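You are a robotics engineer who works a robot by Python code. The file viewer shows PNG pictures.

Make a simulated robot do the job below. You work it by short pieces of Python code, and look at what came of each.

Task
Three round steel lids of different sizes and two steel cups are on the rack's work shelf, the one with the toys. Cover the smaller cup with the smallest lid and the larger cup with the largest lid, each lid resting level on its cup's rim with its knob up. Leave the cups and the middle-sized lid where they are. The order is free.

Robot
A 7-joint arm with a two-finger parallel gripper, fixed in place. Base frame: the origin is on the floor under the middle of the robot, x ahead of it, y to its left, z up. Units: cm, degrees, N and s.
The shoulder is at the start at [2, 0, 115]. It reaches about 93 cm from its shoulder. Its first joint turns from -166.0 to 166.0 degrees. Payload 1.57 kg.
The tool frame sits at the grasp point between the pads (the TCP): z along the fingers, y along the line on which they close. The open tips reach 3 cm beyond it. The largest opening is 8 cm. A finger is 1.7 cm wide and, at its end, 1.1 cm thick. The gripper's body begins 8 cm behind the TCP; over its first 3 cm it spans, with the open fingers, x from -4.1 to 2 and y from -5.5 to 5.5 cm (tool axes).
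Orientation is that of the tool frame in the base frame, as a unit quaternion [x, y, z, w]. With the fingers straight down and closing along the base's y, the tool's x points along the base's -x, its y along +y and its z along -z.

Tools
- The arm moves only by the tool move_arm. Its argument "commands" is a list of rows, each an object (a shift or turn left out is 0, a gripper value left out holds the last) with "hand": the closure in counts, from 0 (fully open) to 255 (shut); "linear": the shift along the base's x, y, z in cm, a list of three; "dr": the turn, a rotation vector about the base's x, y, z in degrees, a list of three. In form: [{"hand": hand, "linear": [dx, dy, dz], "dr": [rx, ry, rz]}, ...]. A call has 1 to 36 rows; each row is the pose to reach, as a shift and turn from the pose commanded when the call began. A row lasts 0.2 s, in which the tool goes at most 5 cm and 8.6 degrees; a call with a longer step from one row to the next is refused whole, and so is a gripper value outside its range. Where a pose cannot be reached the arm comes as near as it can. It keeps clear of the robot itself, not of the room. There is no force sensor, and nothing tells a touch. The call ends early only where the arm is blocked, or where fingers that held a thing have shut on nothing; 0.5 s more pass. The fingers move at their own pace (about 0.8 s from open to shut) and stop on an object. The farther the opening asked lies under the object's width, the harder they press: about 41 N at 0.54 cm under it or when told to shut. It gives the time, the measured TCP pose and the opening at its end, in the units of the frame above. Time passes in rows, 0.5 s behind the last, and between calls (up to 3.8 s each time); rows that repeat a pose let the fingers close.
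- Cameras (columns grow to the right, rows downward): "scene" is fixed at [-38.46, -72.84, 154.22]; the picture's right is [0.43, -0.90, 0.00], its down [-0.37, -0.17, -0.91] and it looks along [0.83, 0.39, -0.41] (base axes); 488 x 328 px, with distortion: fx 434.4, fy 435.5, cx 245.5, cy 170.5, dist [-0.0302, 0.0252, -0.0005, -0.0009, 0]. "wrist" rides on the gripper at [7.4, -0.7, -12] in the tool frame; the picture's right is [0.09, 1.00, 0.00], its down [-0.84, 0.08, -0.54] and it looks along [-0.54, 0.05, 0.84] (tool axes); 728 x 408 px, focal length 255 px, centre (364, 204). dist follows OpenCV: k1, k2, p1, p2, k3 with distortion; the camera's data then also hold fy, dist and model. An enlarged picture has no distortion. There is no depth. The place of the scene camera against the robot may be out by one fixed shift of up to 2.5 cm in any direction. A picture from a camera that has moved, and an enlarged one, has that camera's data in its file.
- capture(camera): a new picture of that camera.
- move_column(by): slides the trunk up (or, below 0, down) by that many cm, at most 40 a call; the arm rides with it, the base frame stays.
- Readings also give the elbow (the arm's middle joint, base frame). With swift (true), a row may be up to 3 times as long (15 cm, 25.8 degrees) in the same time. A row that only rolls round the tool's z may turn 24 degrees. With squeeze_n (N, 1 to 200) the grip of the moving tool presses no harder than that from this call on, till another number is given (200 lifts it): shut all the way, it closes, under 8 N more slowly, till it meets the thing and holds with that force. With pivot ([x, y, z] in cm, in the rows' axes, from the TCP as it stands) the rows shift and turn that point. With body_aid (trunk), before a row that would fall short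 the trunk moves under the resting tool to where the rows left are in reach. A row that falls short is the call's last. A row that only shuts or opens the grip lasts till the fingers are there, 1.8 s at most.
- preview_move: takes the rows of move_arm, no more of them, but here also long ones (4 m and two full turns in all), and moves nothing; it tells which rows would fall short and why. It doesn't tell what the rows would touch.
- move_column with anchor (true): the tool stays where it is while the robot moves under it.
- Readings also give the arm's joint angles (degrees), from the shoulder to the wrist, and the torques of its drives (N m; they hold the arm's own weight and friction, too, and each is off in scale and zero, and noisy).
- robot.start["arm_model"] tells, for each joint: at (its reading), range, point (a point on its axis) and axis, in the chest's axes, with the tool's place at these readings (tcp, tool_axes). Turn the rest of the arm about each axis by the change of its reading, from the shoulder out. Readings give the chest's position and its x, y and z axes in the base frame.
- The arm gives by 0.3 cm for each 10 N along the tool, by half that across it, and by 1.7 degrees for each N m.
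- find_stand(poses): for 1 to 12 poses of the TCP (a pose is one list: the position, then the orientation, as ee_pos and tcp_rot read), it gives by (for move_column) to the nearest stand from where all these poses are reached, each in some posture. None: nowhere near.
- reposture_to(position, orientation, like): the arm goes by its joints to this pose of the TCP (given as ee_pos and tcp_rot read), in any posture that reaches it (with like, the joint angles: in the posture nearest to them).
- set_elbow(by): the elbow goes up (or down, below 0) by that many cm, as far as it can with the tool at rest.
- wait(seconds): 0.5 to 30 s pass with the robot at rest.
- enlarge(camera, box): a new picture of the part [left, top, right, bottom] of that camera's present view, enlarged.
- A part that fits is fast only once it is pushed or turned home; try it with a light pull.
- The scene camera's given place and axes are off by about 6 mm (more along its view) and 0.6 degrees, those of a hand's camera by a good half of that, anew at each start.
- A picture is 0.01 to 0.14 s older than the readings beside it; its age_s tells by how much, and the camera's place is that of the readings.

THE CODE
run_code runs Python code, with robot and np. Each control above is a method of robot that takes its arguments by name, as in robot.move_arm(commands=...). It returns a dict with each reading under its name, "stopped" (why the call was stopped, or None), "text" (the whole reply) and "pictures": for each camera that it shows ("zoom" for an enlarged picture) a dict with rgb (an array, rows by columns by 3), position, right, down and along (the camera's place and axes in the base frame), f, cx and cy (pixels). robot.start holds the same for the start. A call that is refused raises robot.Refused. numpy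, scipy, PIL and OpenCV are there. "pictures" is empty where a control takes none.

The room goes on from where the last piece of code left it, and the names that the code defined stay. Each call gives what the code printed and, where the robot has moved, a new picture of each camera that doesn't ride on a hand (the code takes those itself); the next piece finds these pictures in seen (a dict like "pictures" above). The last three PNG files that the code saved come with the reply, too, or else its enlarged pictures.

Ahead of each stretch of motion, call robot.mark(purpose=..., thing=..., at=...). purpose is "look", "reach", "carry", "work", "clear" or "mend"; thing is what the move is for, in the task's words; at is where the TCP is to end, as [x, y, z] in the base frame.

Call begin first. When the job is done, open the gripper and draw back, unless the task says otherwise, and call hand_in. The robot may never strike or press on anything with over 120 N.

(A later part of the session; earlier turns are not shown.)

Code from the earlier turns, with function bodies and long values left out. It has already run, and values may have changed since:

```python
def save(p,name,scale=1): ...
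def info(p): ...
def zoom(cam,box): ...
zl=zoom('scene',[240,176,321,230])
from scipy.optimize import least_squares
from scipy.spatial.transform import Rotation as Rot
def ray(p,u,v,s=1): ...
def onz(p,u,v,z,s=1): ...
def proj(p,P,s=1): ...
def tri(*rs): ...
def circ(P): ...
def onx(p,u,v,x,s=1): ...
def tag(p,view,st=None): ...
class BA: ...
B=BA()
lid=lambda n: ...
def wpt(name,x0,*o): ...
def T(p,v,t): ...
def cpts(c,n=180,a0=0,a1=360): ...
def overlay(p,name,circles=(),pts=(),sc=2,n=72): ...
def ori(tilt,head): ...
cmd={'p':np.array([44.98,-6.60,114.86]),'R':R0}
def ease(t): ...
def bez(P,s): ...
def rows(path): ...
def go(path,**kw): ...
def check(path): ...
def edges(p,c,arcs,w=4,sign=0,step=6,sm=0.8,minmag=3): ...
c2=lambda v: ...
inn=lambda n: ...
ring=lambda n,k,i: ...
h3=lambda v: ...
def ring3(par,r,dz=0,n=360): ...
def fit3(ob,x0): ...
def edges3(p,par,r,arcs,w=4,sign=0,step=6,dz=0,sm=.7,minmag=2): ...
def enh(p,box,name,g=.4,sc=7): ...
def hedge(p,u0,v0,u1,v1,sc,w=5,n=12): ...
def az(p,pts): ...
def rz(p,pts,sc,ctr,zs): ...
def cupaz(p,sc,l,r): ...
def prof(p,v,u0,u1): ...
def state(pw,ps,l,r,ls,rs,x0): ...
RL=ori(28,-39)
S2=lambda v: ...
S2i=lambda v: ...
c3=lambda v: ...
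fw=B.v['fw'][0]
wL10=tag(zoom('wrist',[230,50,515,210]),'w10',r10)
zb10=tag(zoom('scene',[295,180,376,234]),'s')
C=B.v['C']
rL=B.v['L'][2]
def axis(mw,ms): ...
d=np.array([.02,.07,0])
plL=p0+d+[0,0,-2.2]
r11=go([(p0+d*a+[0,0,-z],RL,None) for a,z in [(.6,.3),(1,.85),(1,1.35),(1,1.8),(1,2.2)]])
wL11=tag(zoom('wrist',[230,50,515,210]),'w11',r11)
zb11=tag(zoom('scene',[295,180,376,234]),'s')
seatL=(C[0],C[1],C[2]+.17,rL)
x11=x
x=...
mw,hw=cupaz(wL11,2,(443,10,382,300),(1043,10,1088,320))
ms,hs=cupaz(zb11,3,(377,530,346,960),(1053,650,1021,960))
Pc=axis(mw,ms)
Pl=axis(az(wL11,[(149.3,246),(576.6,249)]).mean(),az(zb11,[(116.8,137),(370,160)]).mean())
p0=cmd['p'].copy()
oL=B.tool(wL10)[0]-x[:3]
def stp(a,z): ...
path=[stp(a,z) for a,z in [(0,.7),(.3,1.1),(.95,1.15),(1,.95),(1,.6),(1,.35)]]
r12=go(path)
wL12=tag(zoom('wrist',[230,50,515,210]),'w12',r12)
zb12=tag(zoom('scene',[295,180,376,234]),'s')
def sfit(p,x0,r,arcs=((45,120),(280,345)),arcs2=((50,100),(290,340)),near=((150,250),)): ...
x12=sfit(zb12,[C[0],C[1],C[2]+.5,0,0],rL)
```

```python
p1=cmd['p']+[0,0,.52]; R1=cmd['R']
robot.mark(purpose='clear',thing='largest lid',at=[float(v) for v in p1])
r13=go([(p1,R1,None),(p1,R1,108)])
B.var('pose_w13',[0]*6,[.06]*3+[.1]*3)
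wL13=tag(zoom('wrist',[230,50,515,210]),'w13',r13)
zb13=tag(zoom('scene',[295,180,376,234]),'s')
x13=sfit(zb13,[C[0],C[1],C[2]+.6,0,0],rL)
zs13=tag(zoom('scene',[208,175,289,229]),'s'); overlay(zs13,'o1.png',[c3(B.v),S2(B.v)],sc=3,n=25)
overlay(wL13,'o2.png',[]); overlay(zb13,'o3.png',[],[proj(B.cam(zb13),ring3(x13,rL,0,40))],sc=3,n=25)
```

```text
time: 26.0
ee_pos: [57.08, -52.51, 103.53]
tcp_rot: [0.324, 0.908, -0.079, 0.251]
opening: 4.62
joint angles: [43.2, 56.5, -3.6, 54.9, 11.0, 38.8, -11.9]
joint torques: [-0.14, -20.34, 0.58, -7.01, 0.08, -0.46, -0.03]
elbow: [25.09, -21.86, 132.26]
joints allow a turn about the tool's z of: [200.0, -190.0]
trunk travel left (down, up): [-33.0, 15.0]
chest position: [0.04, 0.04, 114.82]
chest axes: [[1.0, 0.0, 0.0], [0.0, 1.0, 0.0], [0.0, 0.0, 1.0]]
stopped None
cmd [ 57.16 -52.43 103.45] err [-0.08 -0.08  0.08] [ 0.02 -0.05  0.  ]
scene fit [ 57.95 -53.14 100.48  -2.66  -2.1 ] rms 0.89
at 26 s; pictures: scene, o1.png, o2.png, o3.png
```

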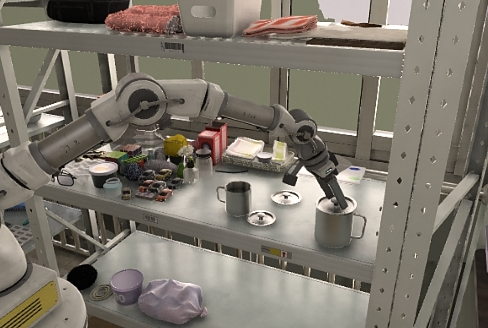

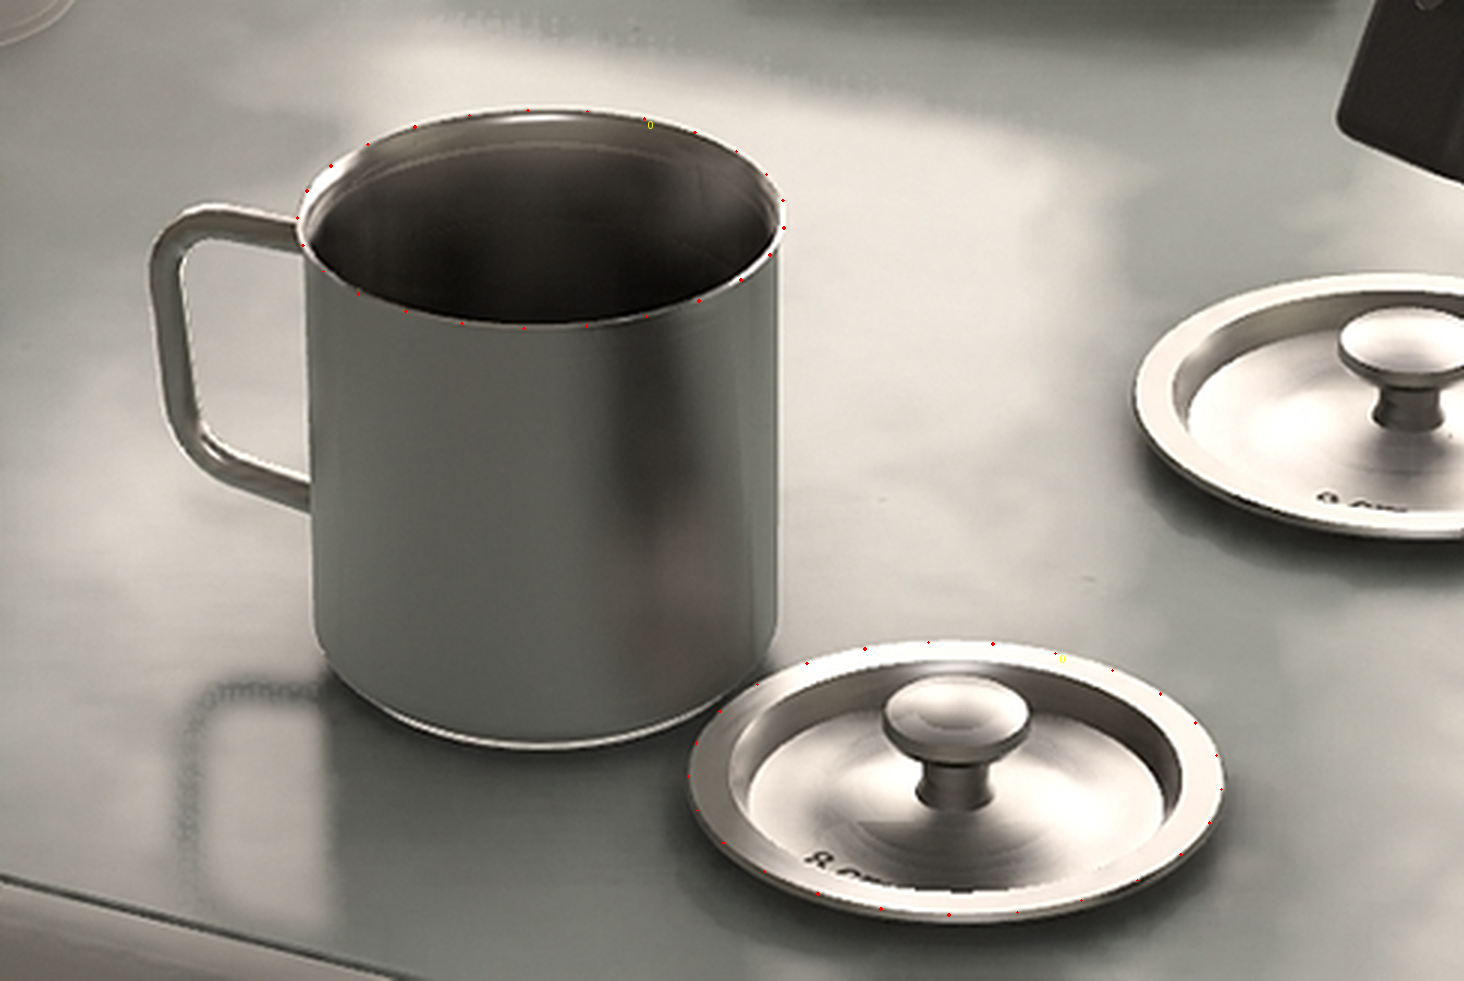

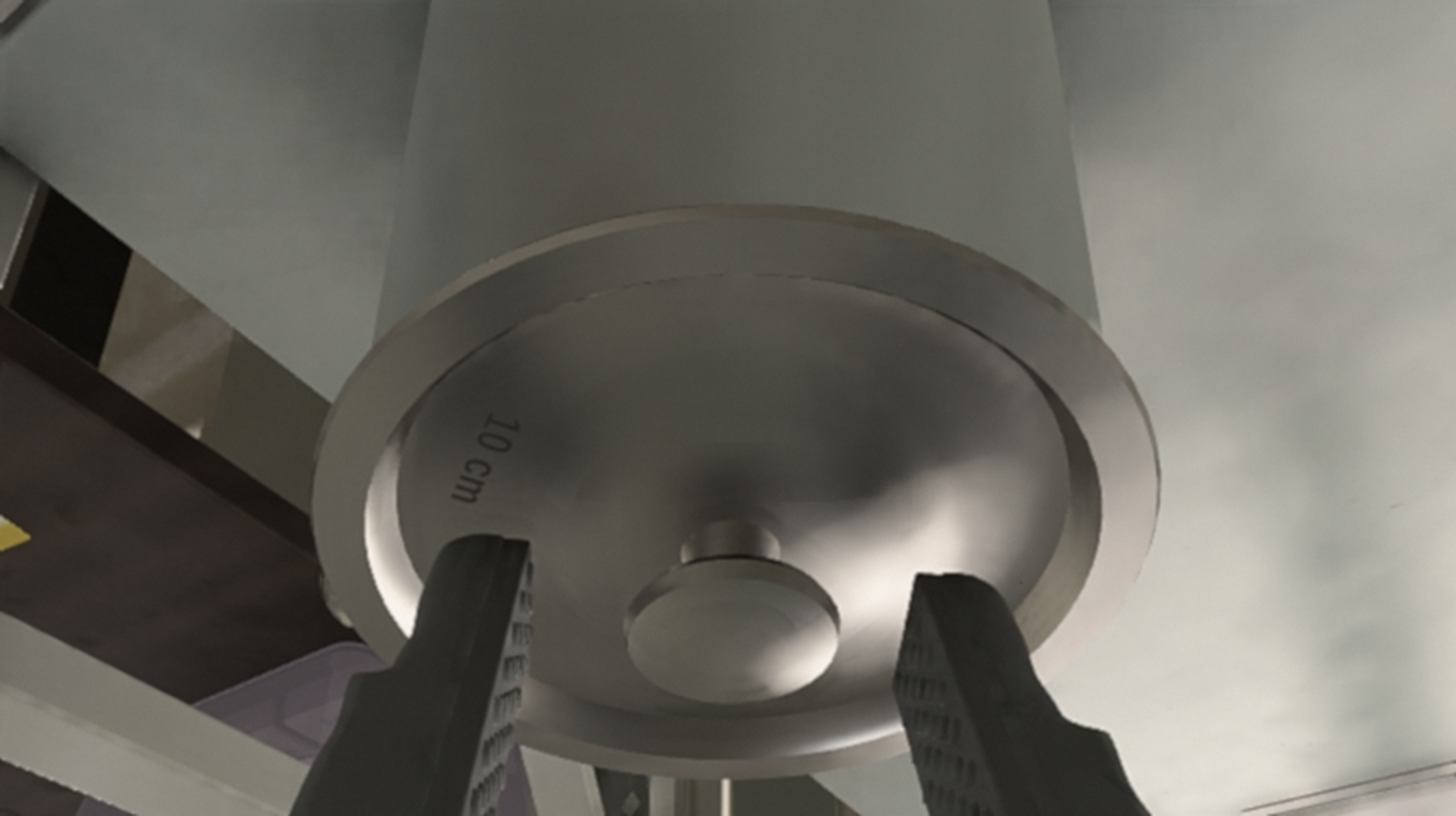

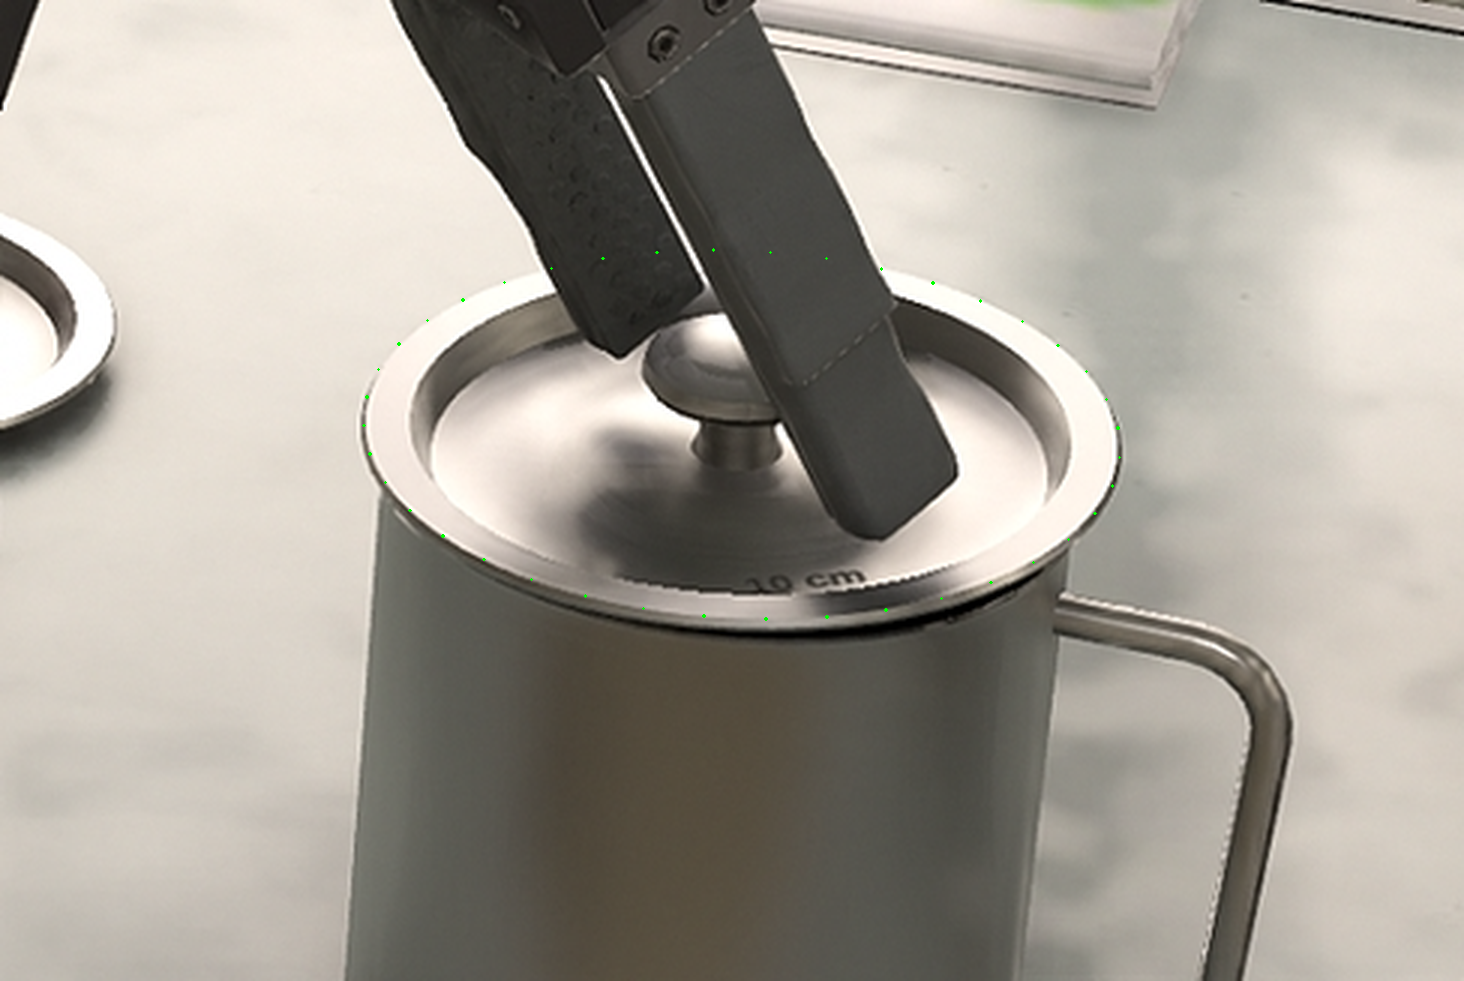

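```python
def lidfit(pw,ps,x0,r,wo,wi):
    x=np.array(x0,float)
    for it in range(3):
        e1=edges3(ps,x,r,[(45,120),(280,345)],w=5-it,sign=-1,step=8); e2=edges3(ps,x,r-fw,[(50,100),(290,340)],w=5-it,sign=1,step=8); e3=edges3(ps,x,r+.03,[(150,250)],w=5-it,sign=-1,step=15,dz=-.13)
        ob=[(ps,1,r,0,e1),(ps,1,r-fw,0,e2),(ps,1,r+.03,-.13,e3),(pw,2,r,0,wo*2),(pw,2,r-fw,0,wi*2)]
        x=fit3(ob,x)
    return x
x13=lidfit(wL13,zb13,x13,rL,[(745,218),(1158,475),(735,779),(314,492)],[(365,512),(750,274),(1101,505),(780,758),(950,320),(405,628)])
print(prof(zb13,143,115,126),115,prof(zb13,150,368,379),368,prof(wL13,245,151,162),151,prof(wL13,237,575,586),575)
mw,hw=cupaz(wL13,2,(430,10,380,300),(1050,10,1094,290)); ms,hs=cupaz(zb13,3,(377,530,346,960),(1053,650,1021,960)); ow=B.cam(wL13)['position']
Pc=axis(mw,ms); Pl=axis(az(wL13,[(155.6,245),(580.3,237)]).mean(),az(zb13,[(119.8,143),(373.6,150)]).mean()); print('13',Pc,Pl,Pl-Pc)
mw,hw=cupaz(wL12,2,(420,10,366,310),(1047,10,1092,310)); ms,hs=cupaz(zb12,3,(377,530,346,960),(1053,650,1021,960)); ow=B.cam(wL12)['position']
Pc=axis(mw,ms); Pl=axis(az(wL12,[(149.3,246),(576.6,249)]).mean(),az(zb12,[(120.2,135),(374,156)]).mean()); print('12',Pc,Pl,Pl-Pc)
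for nm,p,xx in [('11',wL11,x11),('13',wL13,x13)]:
    e,R=B.tool(p); k=xx[:3]+Rot.from_rotvec(np.radians([xx[3],xx[4],0])).apply([0,0,.95]); print(nm,'knob in tool',(R.T@(k-e)).round(2))
```

```text
[ 58.15 -53.09 100.37  -2.63  -2.32] rms 0.74
[ 58.15 -53.09 100.37  -2.62  -2.32] rms 0.74
[ 58.15 -53.09 100.37  -2.62  -2.35] rms 0.64
[219 220 219 217 245 146 111 242 244 233 235] 115 [246 246 244 255 145  74 178 177 170 172 174] 368 [60 60 59 56 56 68 86 91 88 88 89] 151 [167 169 163 125 107 146 180 184 183 182 182] 575
13 [ 58.03 -52.99   0.  ] [ 58.17 -53.08   0.  ] [ 0.14 -0.09  0.  ]
12 [ 57.86 -53.03   0.  ] [ 58.01 -53.13   0.  ] [ 0.15 -0.1   0.  ]
11 knob in tool [0.07 0.04 2.36]
13 knob in tool [0.14 0.19 2.49]
at 26 s; pictures: none, as the robot has not moved
```

```python
R1=cmd['R']; p1=cmd['p']+R1.apply([0.03,.15,.08])
robot.mark(purpose='mend',thing='largest lid onto the larger cup',at=[float(v) for v in p1])
r14=go([(p1,R1,None),(p1,R1,255)],squeeze_n=38)
B.var('pose_w14',[0]*6,[.06]*3+[.1]*3)
wL14=tag(zoom('wrist',[230,50,515,210]),'w14',r14)
zb14=tag(zoom('scene',[295,180,376,234]),'s')
x14=sfit(zb14,[C[0],C[1],C[2]+.6,-2,-2],rL)
overlay(wL14,'o2.png',[]); overlay(zb14,'o3.png',[],[proj(B.cam(zb14),ring3(x14,rL,0,40))],sc=3,n=25)
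```

```text
time: 26.9
ee_pos: [57.33, -52.24, 103.32]
tcp_rot: [0.323, 0.909, -0.077, 0.252]
opening: 2.5
joint angles: [43.0, 56.5, -3.6, 55.0, 10.9, 38.7, -11.8]
joint torques: [-0.07, -19.94, 0.69, -7.12, 0.09, -0.45, -0.09]
elbow: [25.3, -22.05, 132.07]
joints allow a turn about the tool's z of: [200.0, -190.0]
trunk travel left (down, up): [-33.0, 15.0]
chest position: [0.04, 0.04, 114.83]
chest axes: [[1.0, 0.0, 0.0], [0.0, 1.0, 0.0], [0.0, 0.0, 1.0]]
stopped None
cmd [ 57.27 -52.32 103.37] err [ 0.06  0.08 -0.05] [ 0.17 -0.19  0.21]
scene fit [ 57.94 -53.08 100.53  -2.76  -1.94] rms 0.87
at 27 s; pictures: scene, o2.png, o3.png
```

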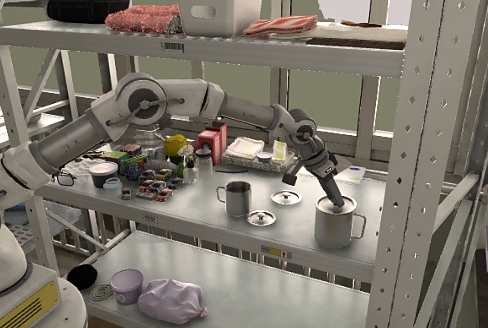

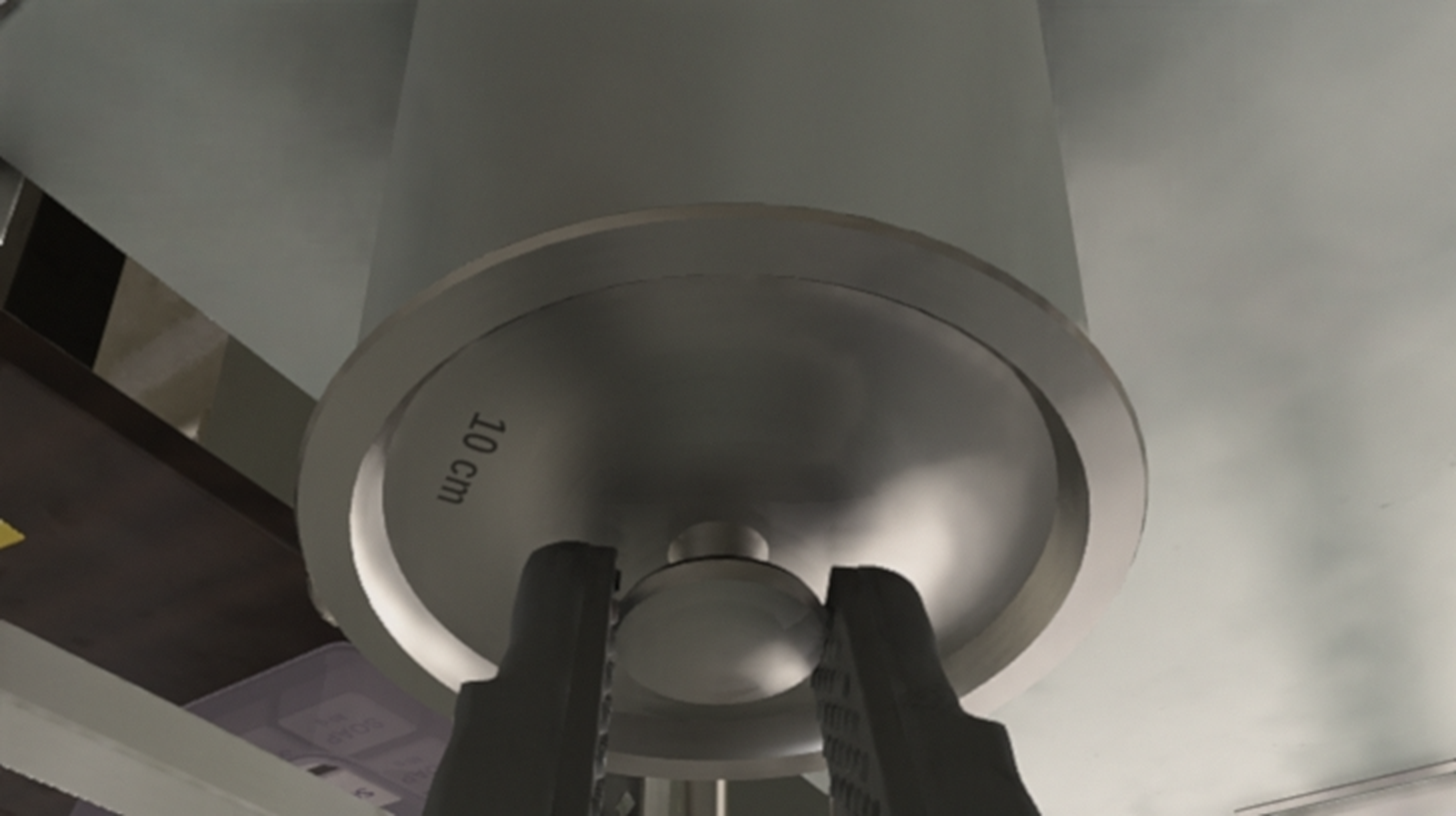

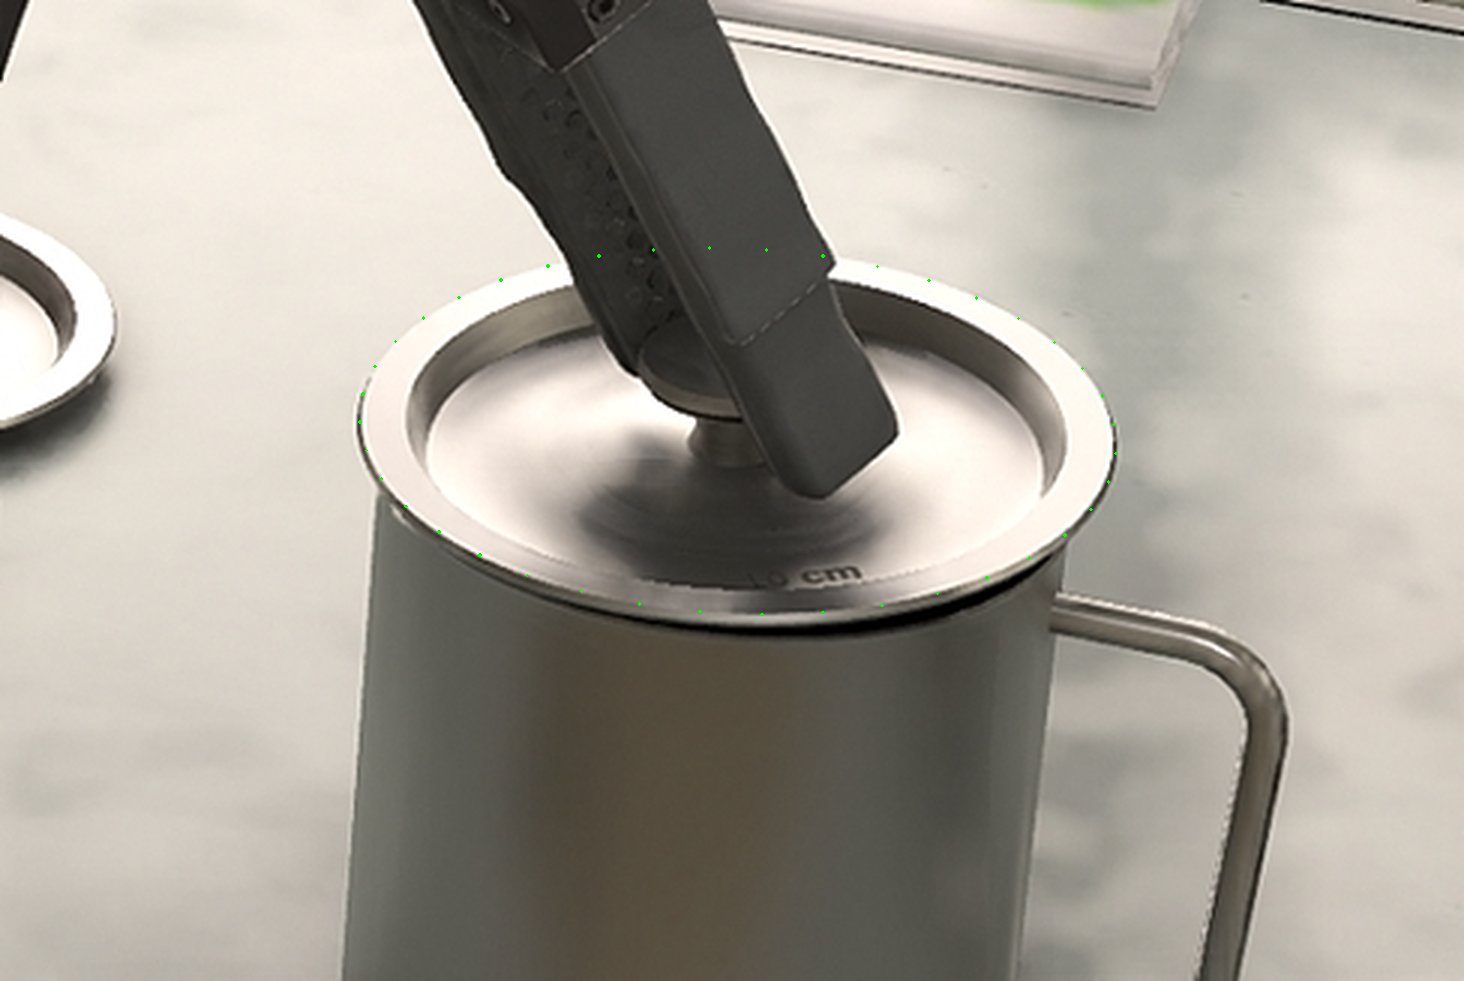

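```python
p0=cmd['p'].copy(); R1=cmd['R']; oL=-(R1.apply([.1,.04,2.41])+[0,0,-.95])
def stp(a,z):
    dR=Rot.from_rotvec(np.radians([2.8,2.45,0])*a)
    return (p0-oL+np.array([-.10,.09,0])*a+[0,0,z]+dR.apply(oL),dR*R1,None)
path=[stp(a,z) for a,z in [(.4,.3),(1,.35),(1,.15),(1,-.15),(1,-.42)]]
robot.mark(purpose='mend',thing='largest lid onto the larger cup',at=[float(v) for v in path[-1][0]])
r15=go(path)
B.var('pose_w15',[0]*6,[.06]*3+[.1]*3)
wL15=tag(zoom('wrist',[230,50,515,210]),'w15',r15)
zb15=tag(zoom('scene',[295,180,376,234]),'s')
x15=sfit(zb15,[C[0]+.04,C[1]+.05,C[2]+.55,0,0],rL)
overlay(wL15,'o2.png',[]); overlay(zb15,'o3.png',[],[proj(B.cam(zb15),ring3(x15,rL,0,40))],sc=3,n=25)
```

```text
time: 28.1
ee_pos: [57.23, -52.36, 103.45]
tcp_rot: [0.328, 0.916, -0.062, 0.224]
opening: 2.5
joint angles: [43.1, 59.3, -4.1, 48.3, 10.6, 46.3, -10.6]
joint torques: [0.22, -16.71, 0.96, -4.46, 0.0, -0.15, -0.16]
elbow: [25.37, -22.64, 130.38]
joints allow a turn about the tool's z of: [200.0, -180.0]
trunk travel left (down, up): [-33.0, 15.0]
chest position: [0.01, 0.07, 114.84]
chest axes: [[1.0, 0.0, 0.0004], [0.0, 1.0, -0.0003], [-0.0004, 0.0003, 1.0]]
stopped None
cmd [ 57.3  -52.38 103.02] err [-0.07  0.02  0.43] [ 0.19 -0.13  0.12]
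scene fit [ 57.96 -52.96 100.46  -0.1    0.35] rms 0.32
at 28 s; pictures: scene, o2.png, o3.png
```

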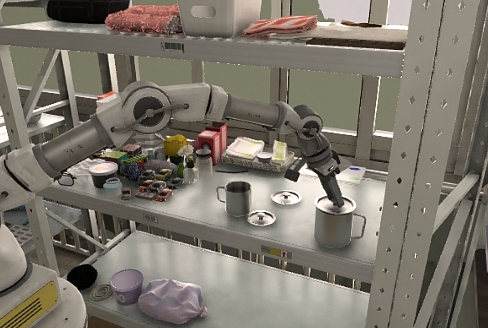

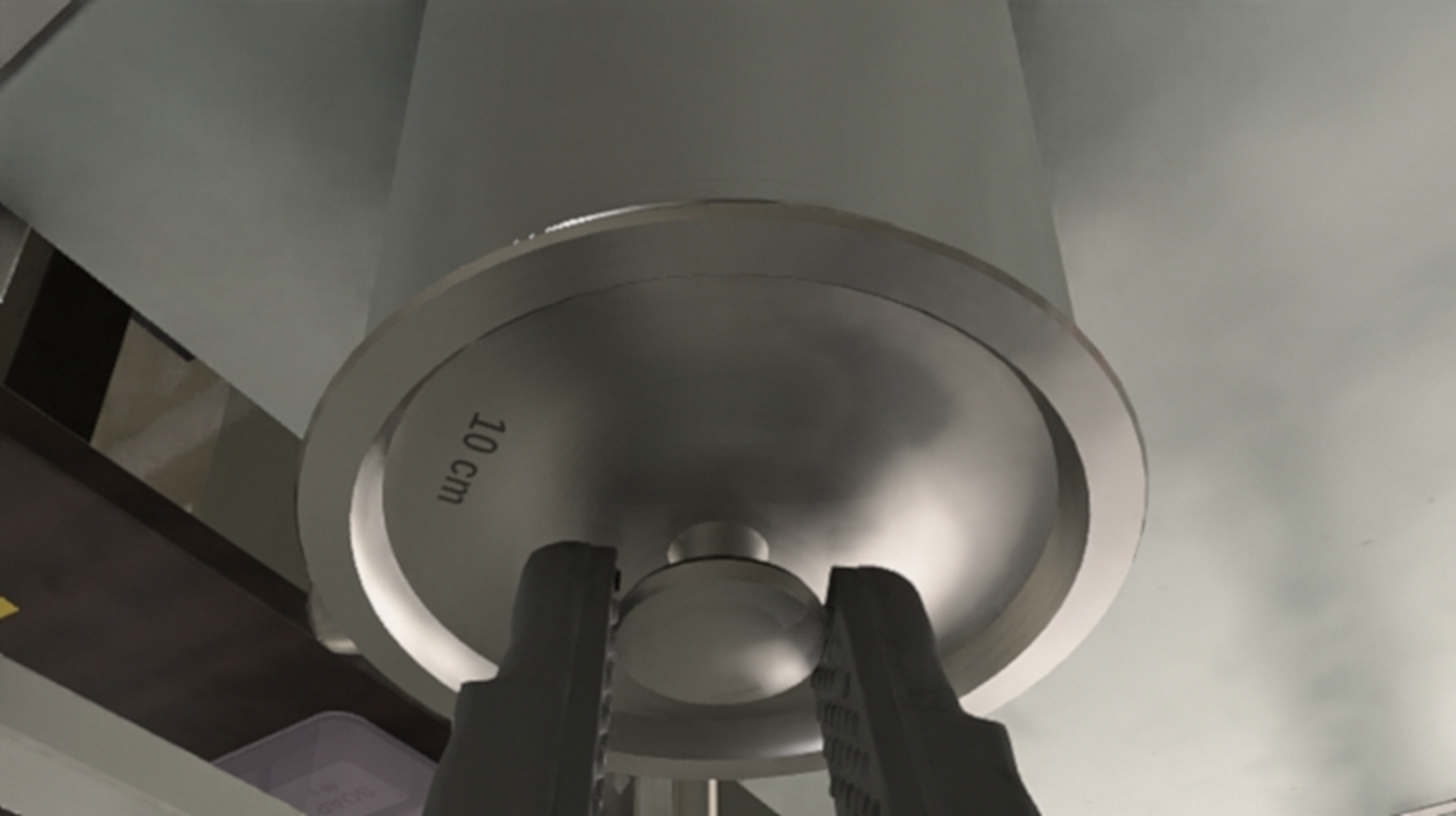

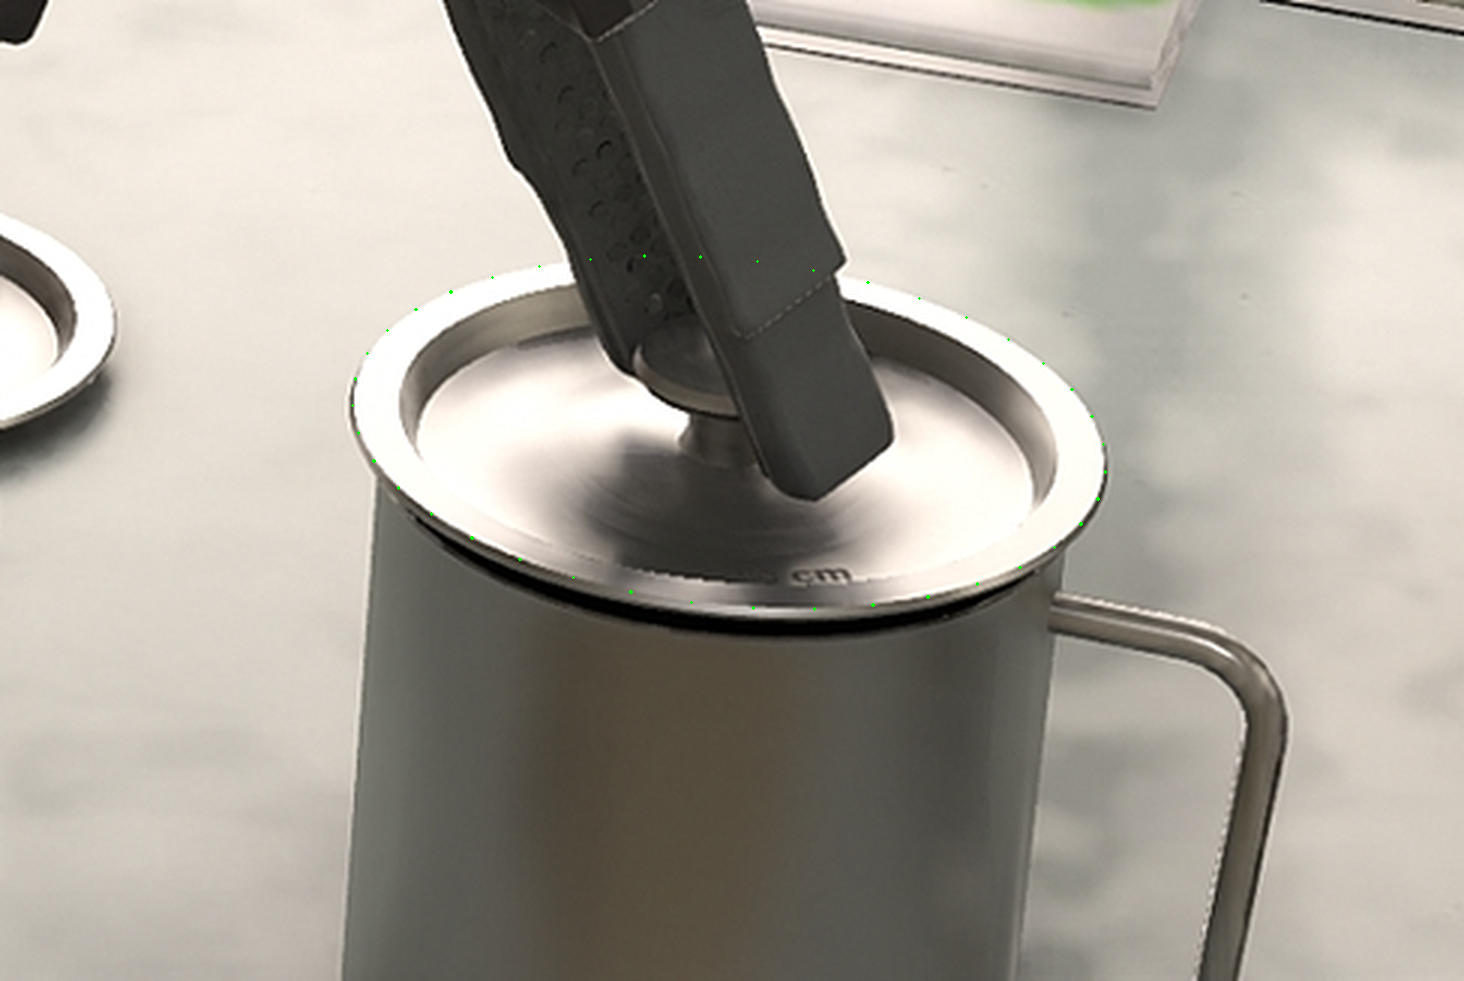

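```python
x15=lidfit(wL15,zb15,x15,rL,[(730,217),(1145,480),(722,780),(299,492)],[(350,512),(735,274),(1090,508),(770,759),(935,319),(391,630)])
print(prof(zb15,134,111,122),111,prof(zb15,155,364,375),364,prof(wL15,245,143,154),143,prof(wL15,240,569,580),569)
mw,hw=cupaz(wL15,2,(425,10,372,300),(1011,10,1068,290)); ms,hs=cupaz(zb15,3,(374,530,343,960),(1050,650,1018,960)); ow=B.cam(wL15)['position']
Pc=axis(mw,ms); Pl=axis(az(wL15,[(148,245),(574,240)]).mean(),az(zb15,[(115.6,134),(369.4,155)]).mean()); print('15',Pc,Pl,Pl-Pc)
```

```text
[ 58.01 -52.96 100.42   0.13   0.31] rms 1.22
[ 58.01 -52.96 100.42   0.22   0.24] rms 1.07
[ 58.01 -52.96 100.41   0.18   0.2 ] rms 0.86
[220 220 220 218 240 169  77 255 255 254 254] 111 [251 251 254 235  88 150 171 160 161 163 163] 364 [57 58 58 56 44 54 82 92 91 90 90] 143 [179 181 179 162 143 154 167 168 168 168 168] 569
15 [ 57.98 -52.95   0.  ] [ 57.97 -52.94   0.  ] [-0.01  0.01  0.  ]
at 28 s; pictures: none, as the robot has not moved
```

```python
p1=cmd['p']+[.06,-.03,.1]; R1=cmd['R']
robot.mark(purpose='clear',thing='largest lid',at=[float(v) for v in p1])
r16=go([(p1,R1,None),(p1,R1,112)])
B.var('pose_w16',[0]*6,[.06]*3+[.1]*3)
wL16=tag(zoom('wrist',[230,50,515,210]),'w16',r16)
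zb16=tag(zoom('scene',[295,180,376,234]),'s')
x16=sfit(zb16,[C[0]+.06,C[1]+.05,C[2]+.55,0,0],rL)
zs16=tag(zoom('scene',[208,175,289,229]),'s'); overlay(zs16,'o1.png',[c3(B.v),S2(B.v)],sc=3,n=25)
overlay(wL16,'o2.png',[]); overlay(zb16,'o3.png',[],[proj(B.cam(zb16),ring3(x16,rL,0,40))],sc=3,n=25)
```

```text
time: 28.8
ee_pos: [57.36, -52.43, 103.33]
tcp_rot: [0.328, 0.916, -0.063, 0.225]
opening: 4.51
joint angles: [43.1, 59.2, -4.0, 48.7, 10.6, 45.8, -10.7]
joint torques: [0.27, -19.22, 0.01, -5.32, -0.01, -0.32, -0.01]
elbow: [25.7, -22.27, 130.69]
joints allow a turn about the tool's z of: [200.0, -180.0]
trunk travel left (down, up): [-33.0, 15.0]
chest position: [0.03, 0.06, 114.83]
chest axes: [[1.0, 0.0, 0.0002], [0.0, 1.0, -0.0002], [-0.0002, 0.0002, 1.0]]
stopped None
cmd [ 57.36 -52.41 103.12] err [-0.   -0.02  0.21] [ 0.04 -0.19  0.1 ]
scene fit [ 58.03 -53.21 100.28  -0.05   0.79] rms 0.86
at 29 s; pictures: scene, o1.png, o2.png, o3.png
```

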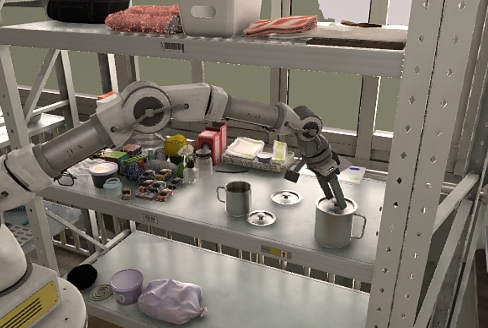

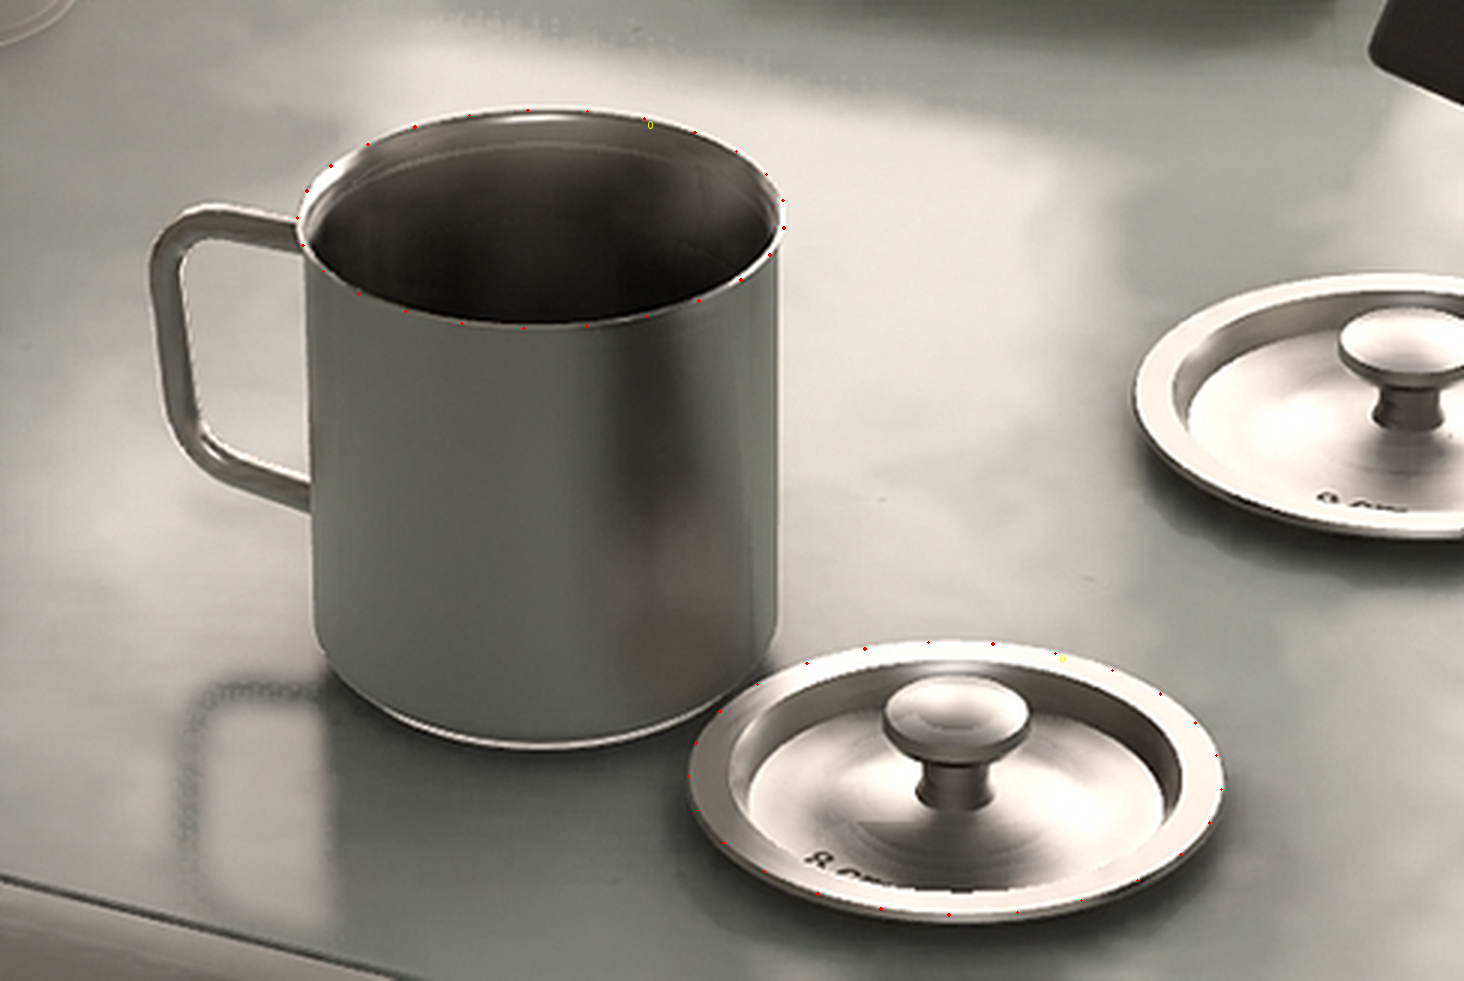

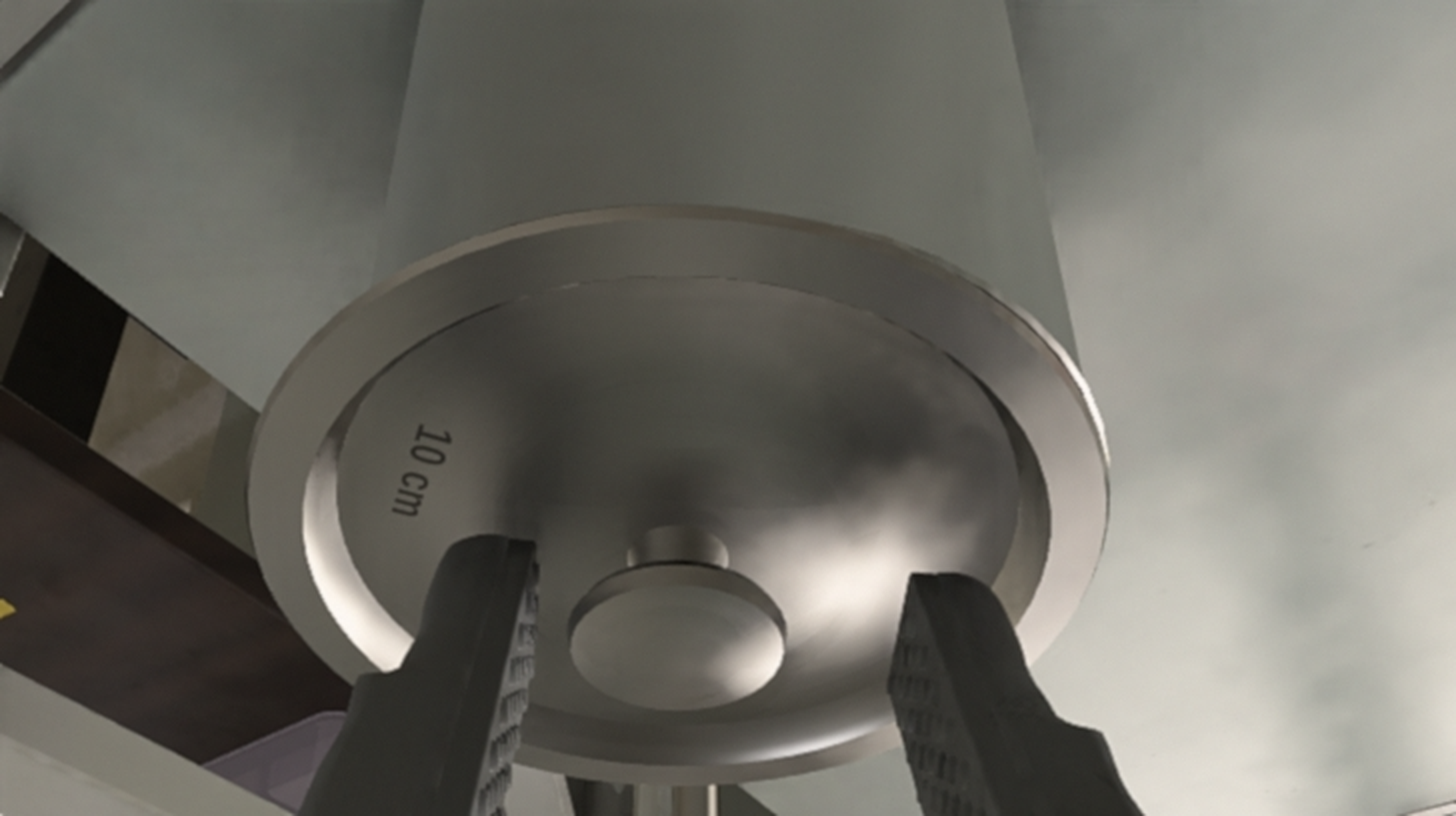

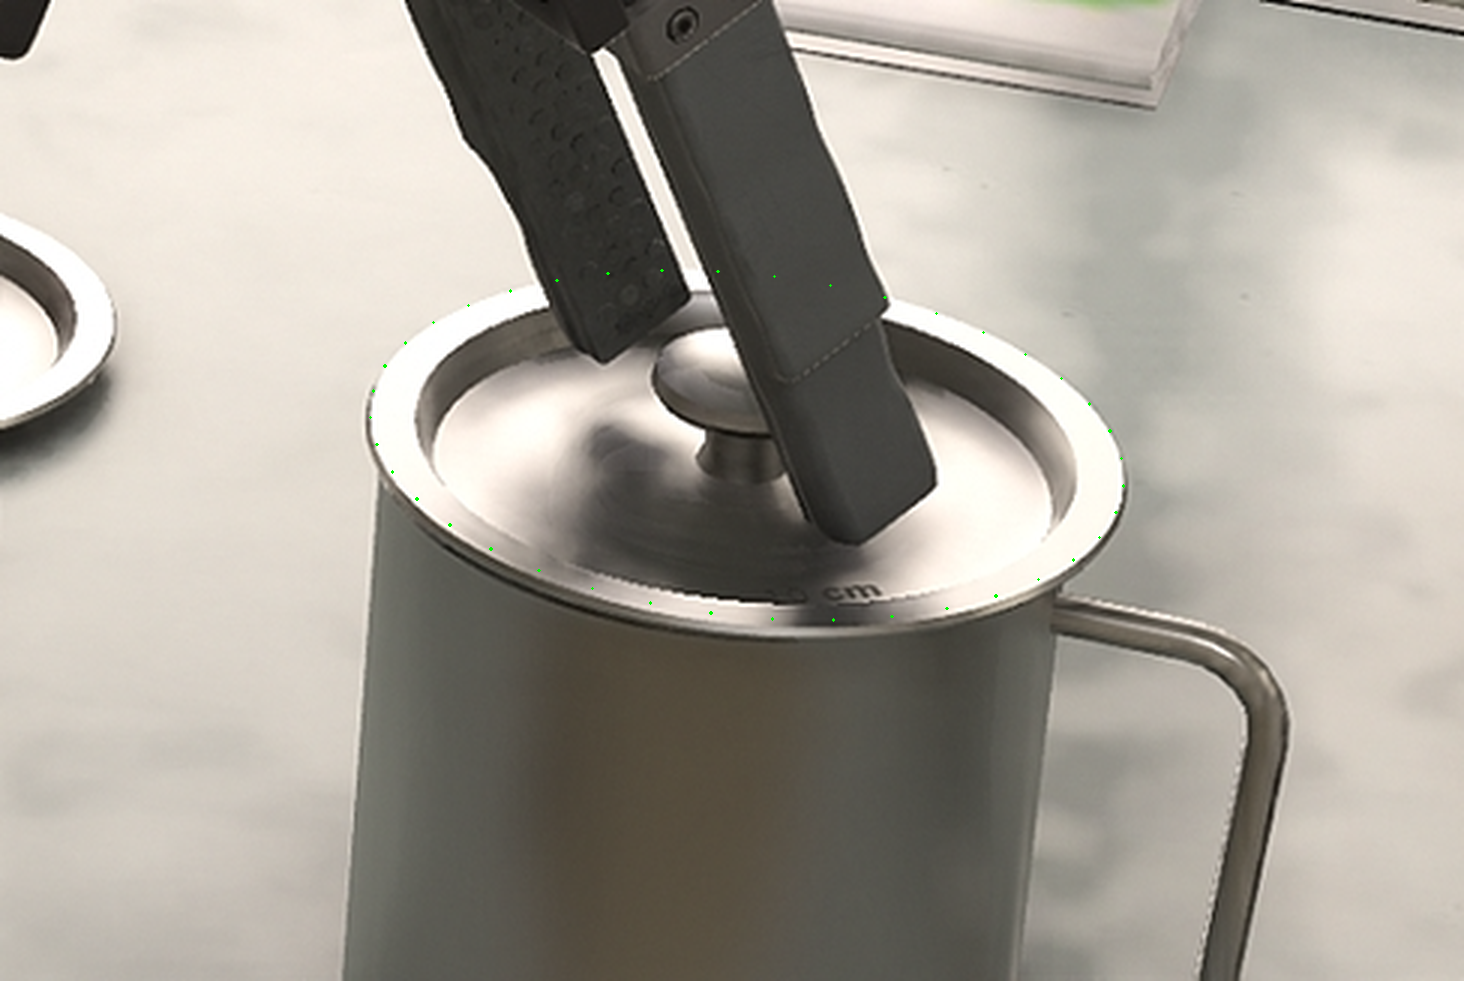

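```python
p1=cmd['p'].copy(); R1=cmd['R']
robot.mark(purpose='mend',thing='largest lid onto the larger cup',at=[float(v) for v in p1])
r17=go([(p1,R1,255)],squeeze_n=20)
B.var('pose_w17',[0]*6,[.06]*3+[.1]*3)
wL17=tag(zoom('wrist',[230,50,515,210]),'w17',r17)
zb17=tag(zoom('scene',[295,180,376,234]),'s')
x17=sfit(zb17,[C[0]+.06,C[1]+.0,C[2]+.55,0,0],rL)
overlay(wL17,'o2.png',[]); overlay(zb17,'o3.png',[],[proj(B.cam(zb17),ring3(x17,rL,0,40))],sc=3,n=25)
```

```text
time: 30.2
ee_pos: [57.39, -52.46, 103.3]
tcp_rot: [0.327, 0.916, -0.065, 0.224]
opening: 2.6
joint angles: [42.9, 59.4, -4.3, 48.5, 10.4, 45.9, -10.4]
joint torques: [-0.38, -18.89, 0.57, -5.61, 0.06, -0.03, -0.03]
elbow: [25.72, -22.4, 130.42]
joints allow a turn about the tool's z of: [200.0, -180.0]
trunk travel left (down, up): [-33.0, 15.0]
chest position: [0.03, 0.05, 114.83]
chest axes: [[1.0, 0.0, 0.0002], [0.0, 1.0, -0.0001], [-0.0002, 0.0001, 1.0]]
stopped None
cmd [ 57.36 -52.41 103.12] err [ 0.03 -0.05  0.18] [-0.15 -0.01  0.15]
scene fit [ 57.98 -53.   100.43  -0.67   0.82] rms 0.34
at 30 s; pictures: scene, o2.png, o3.png
```

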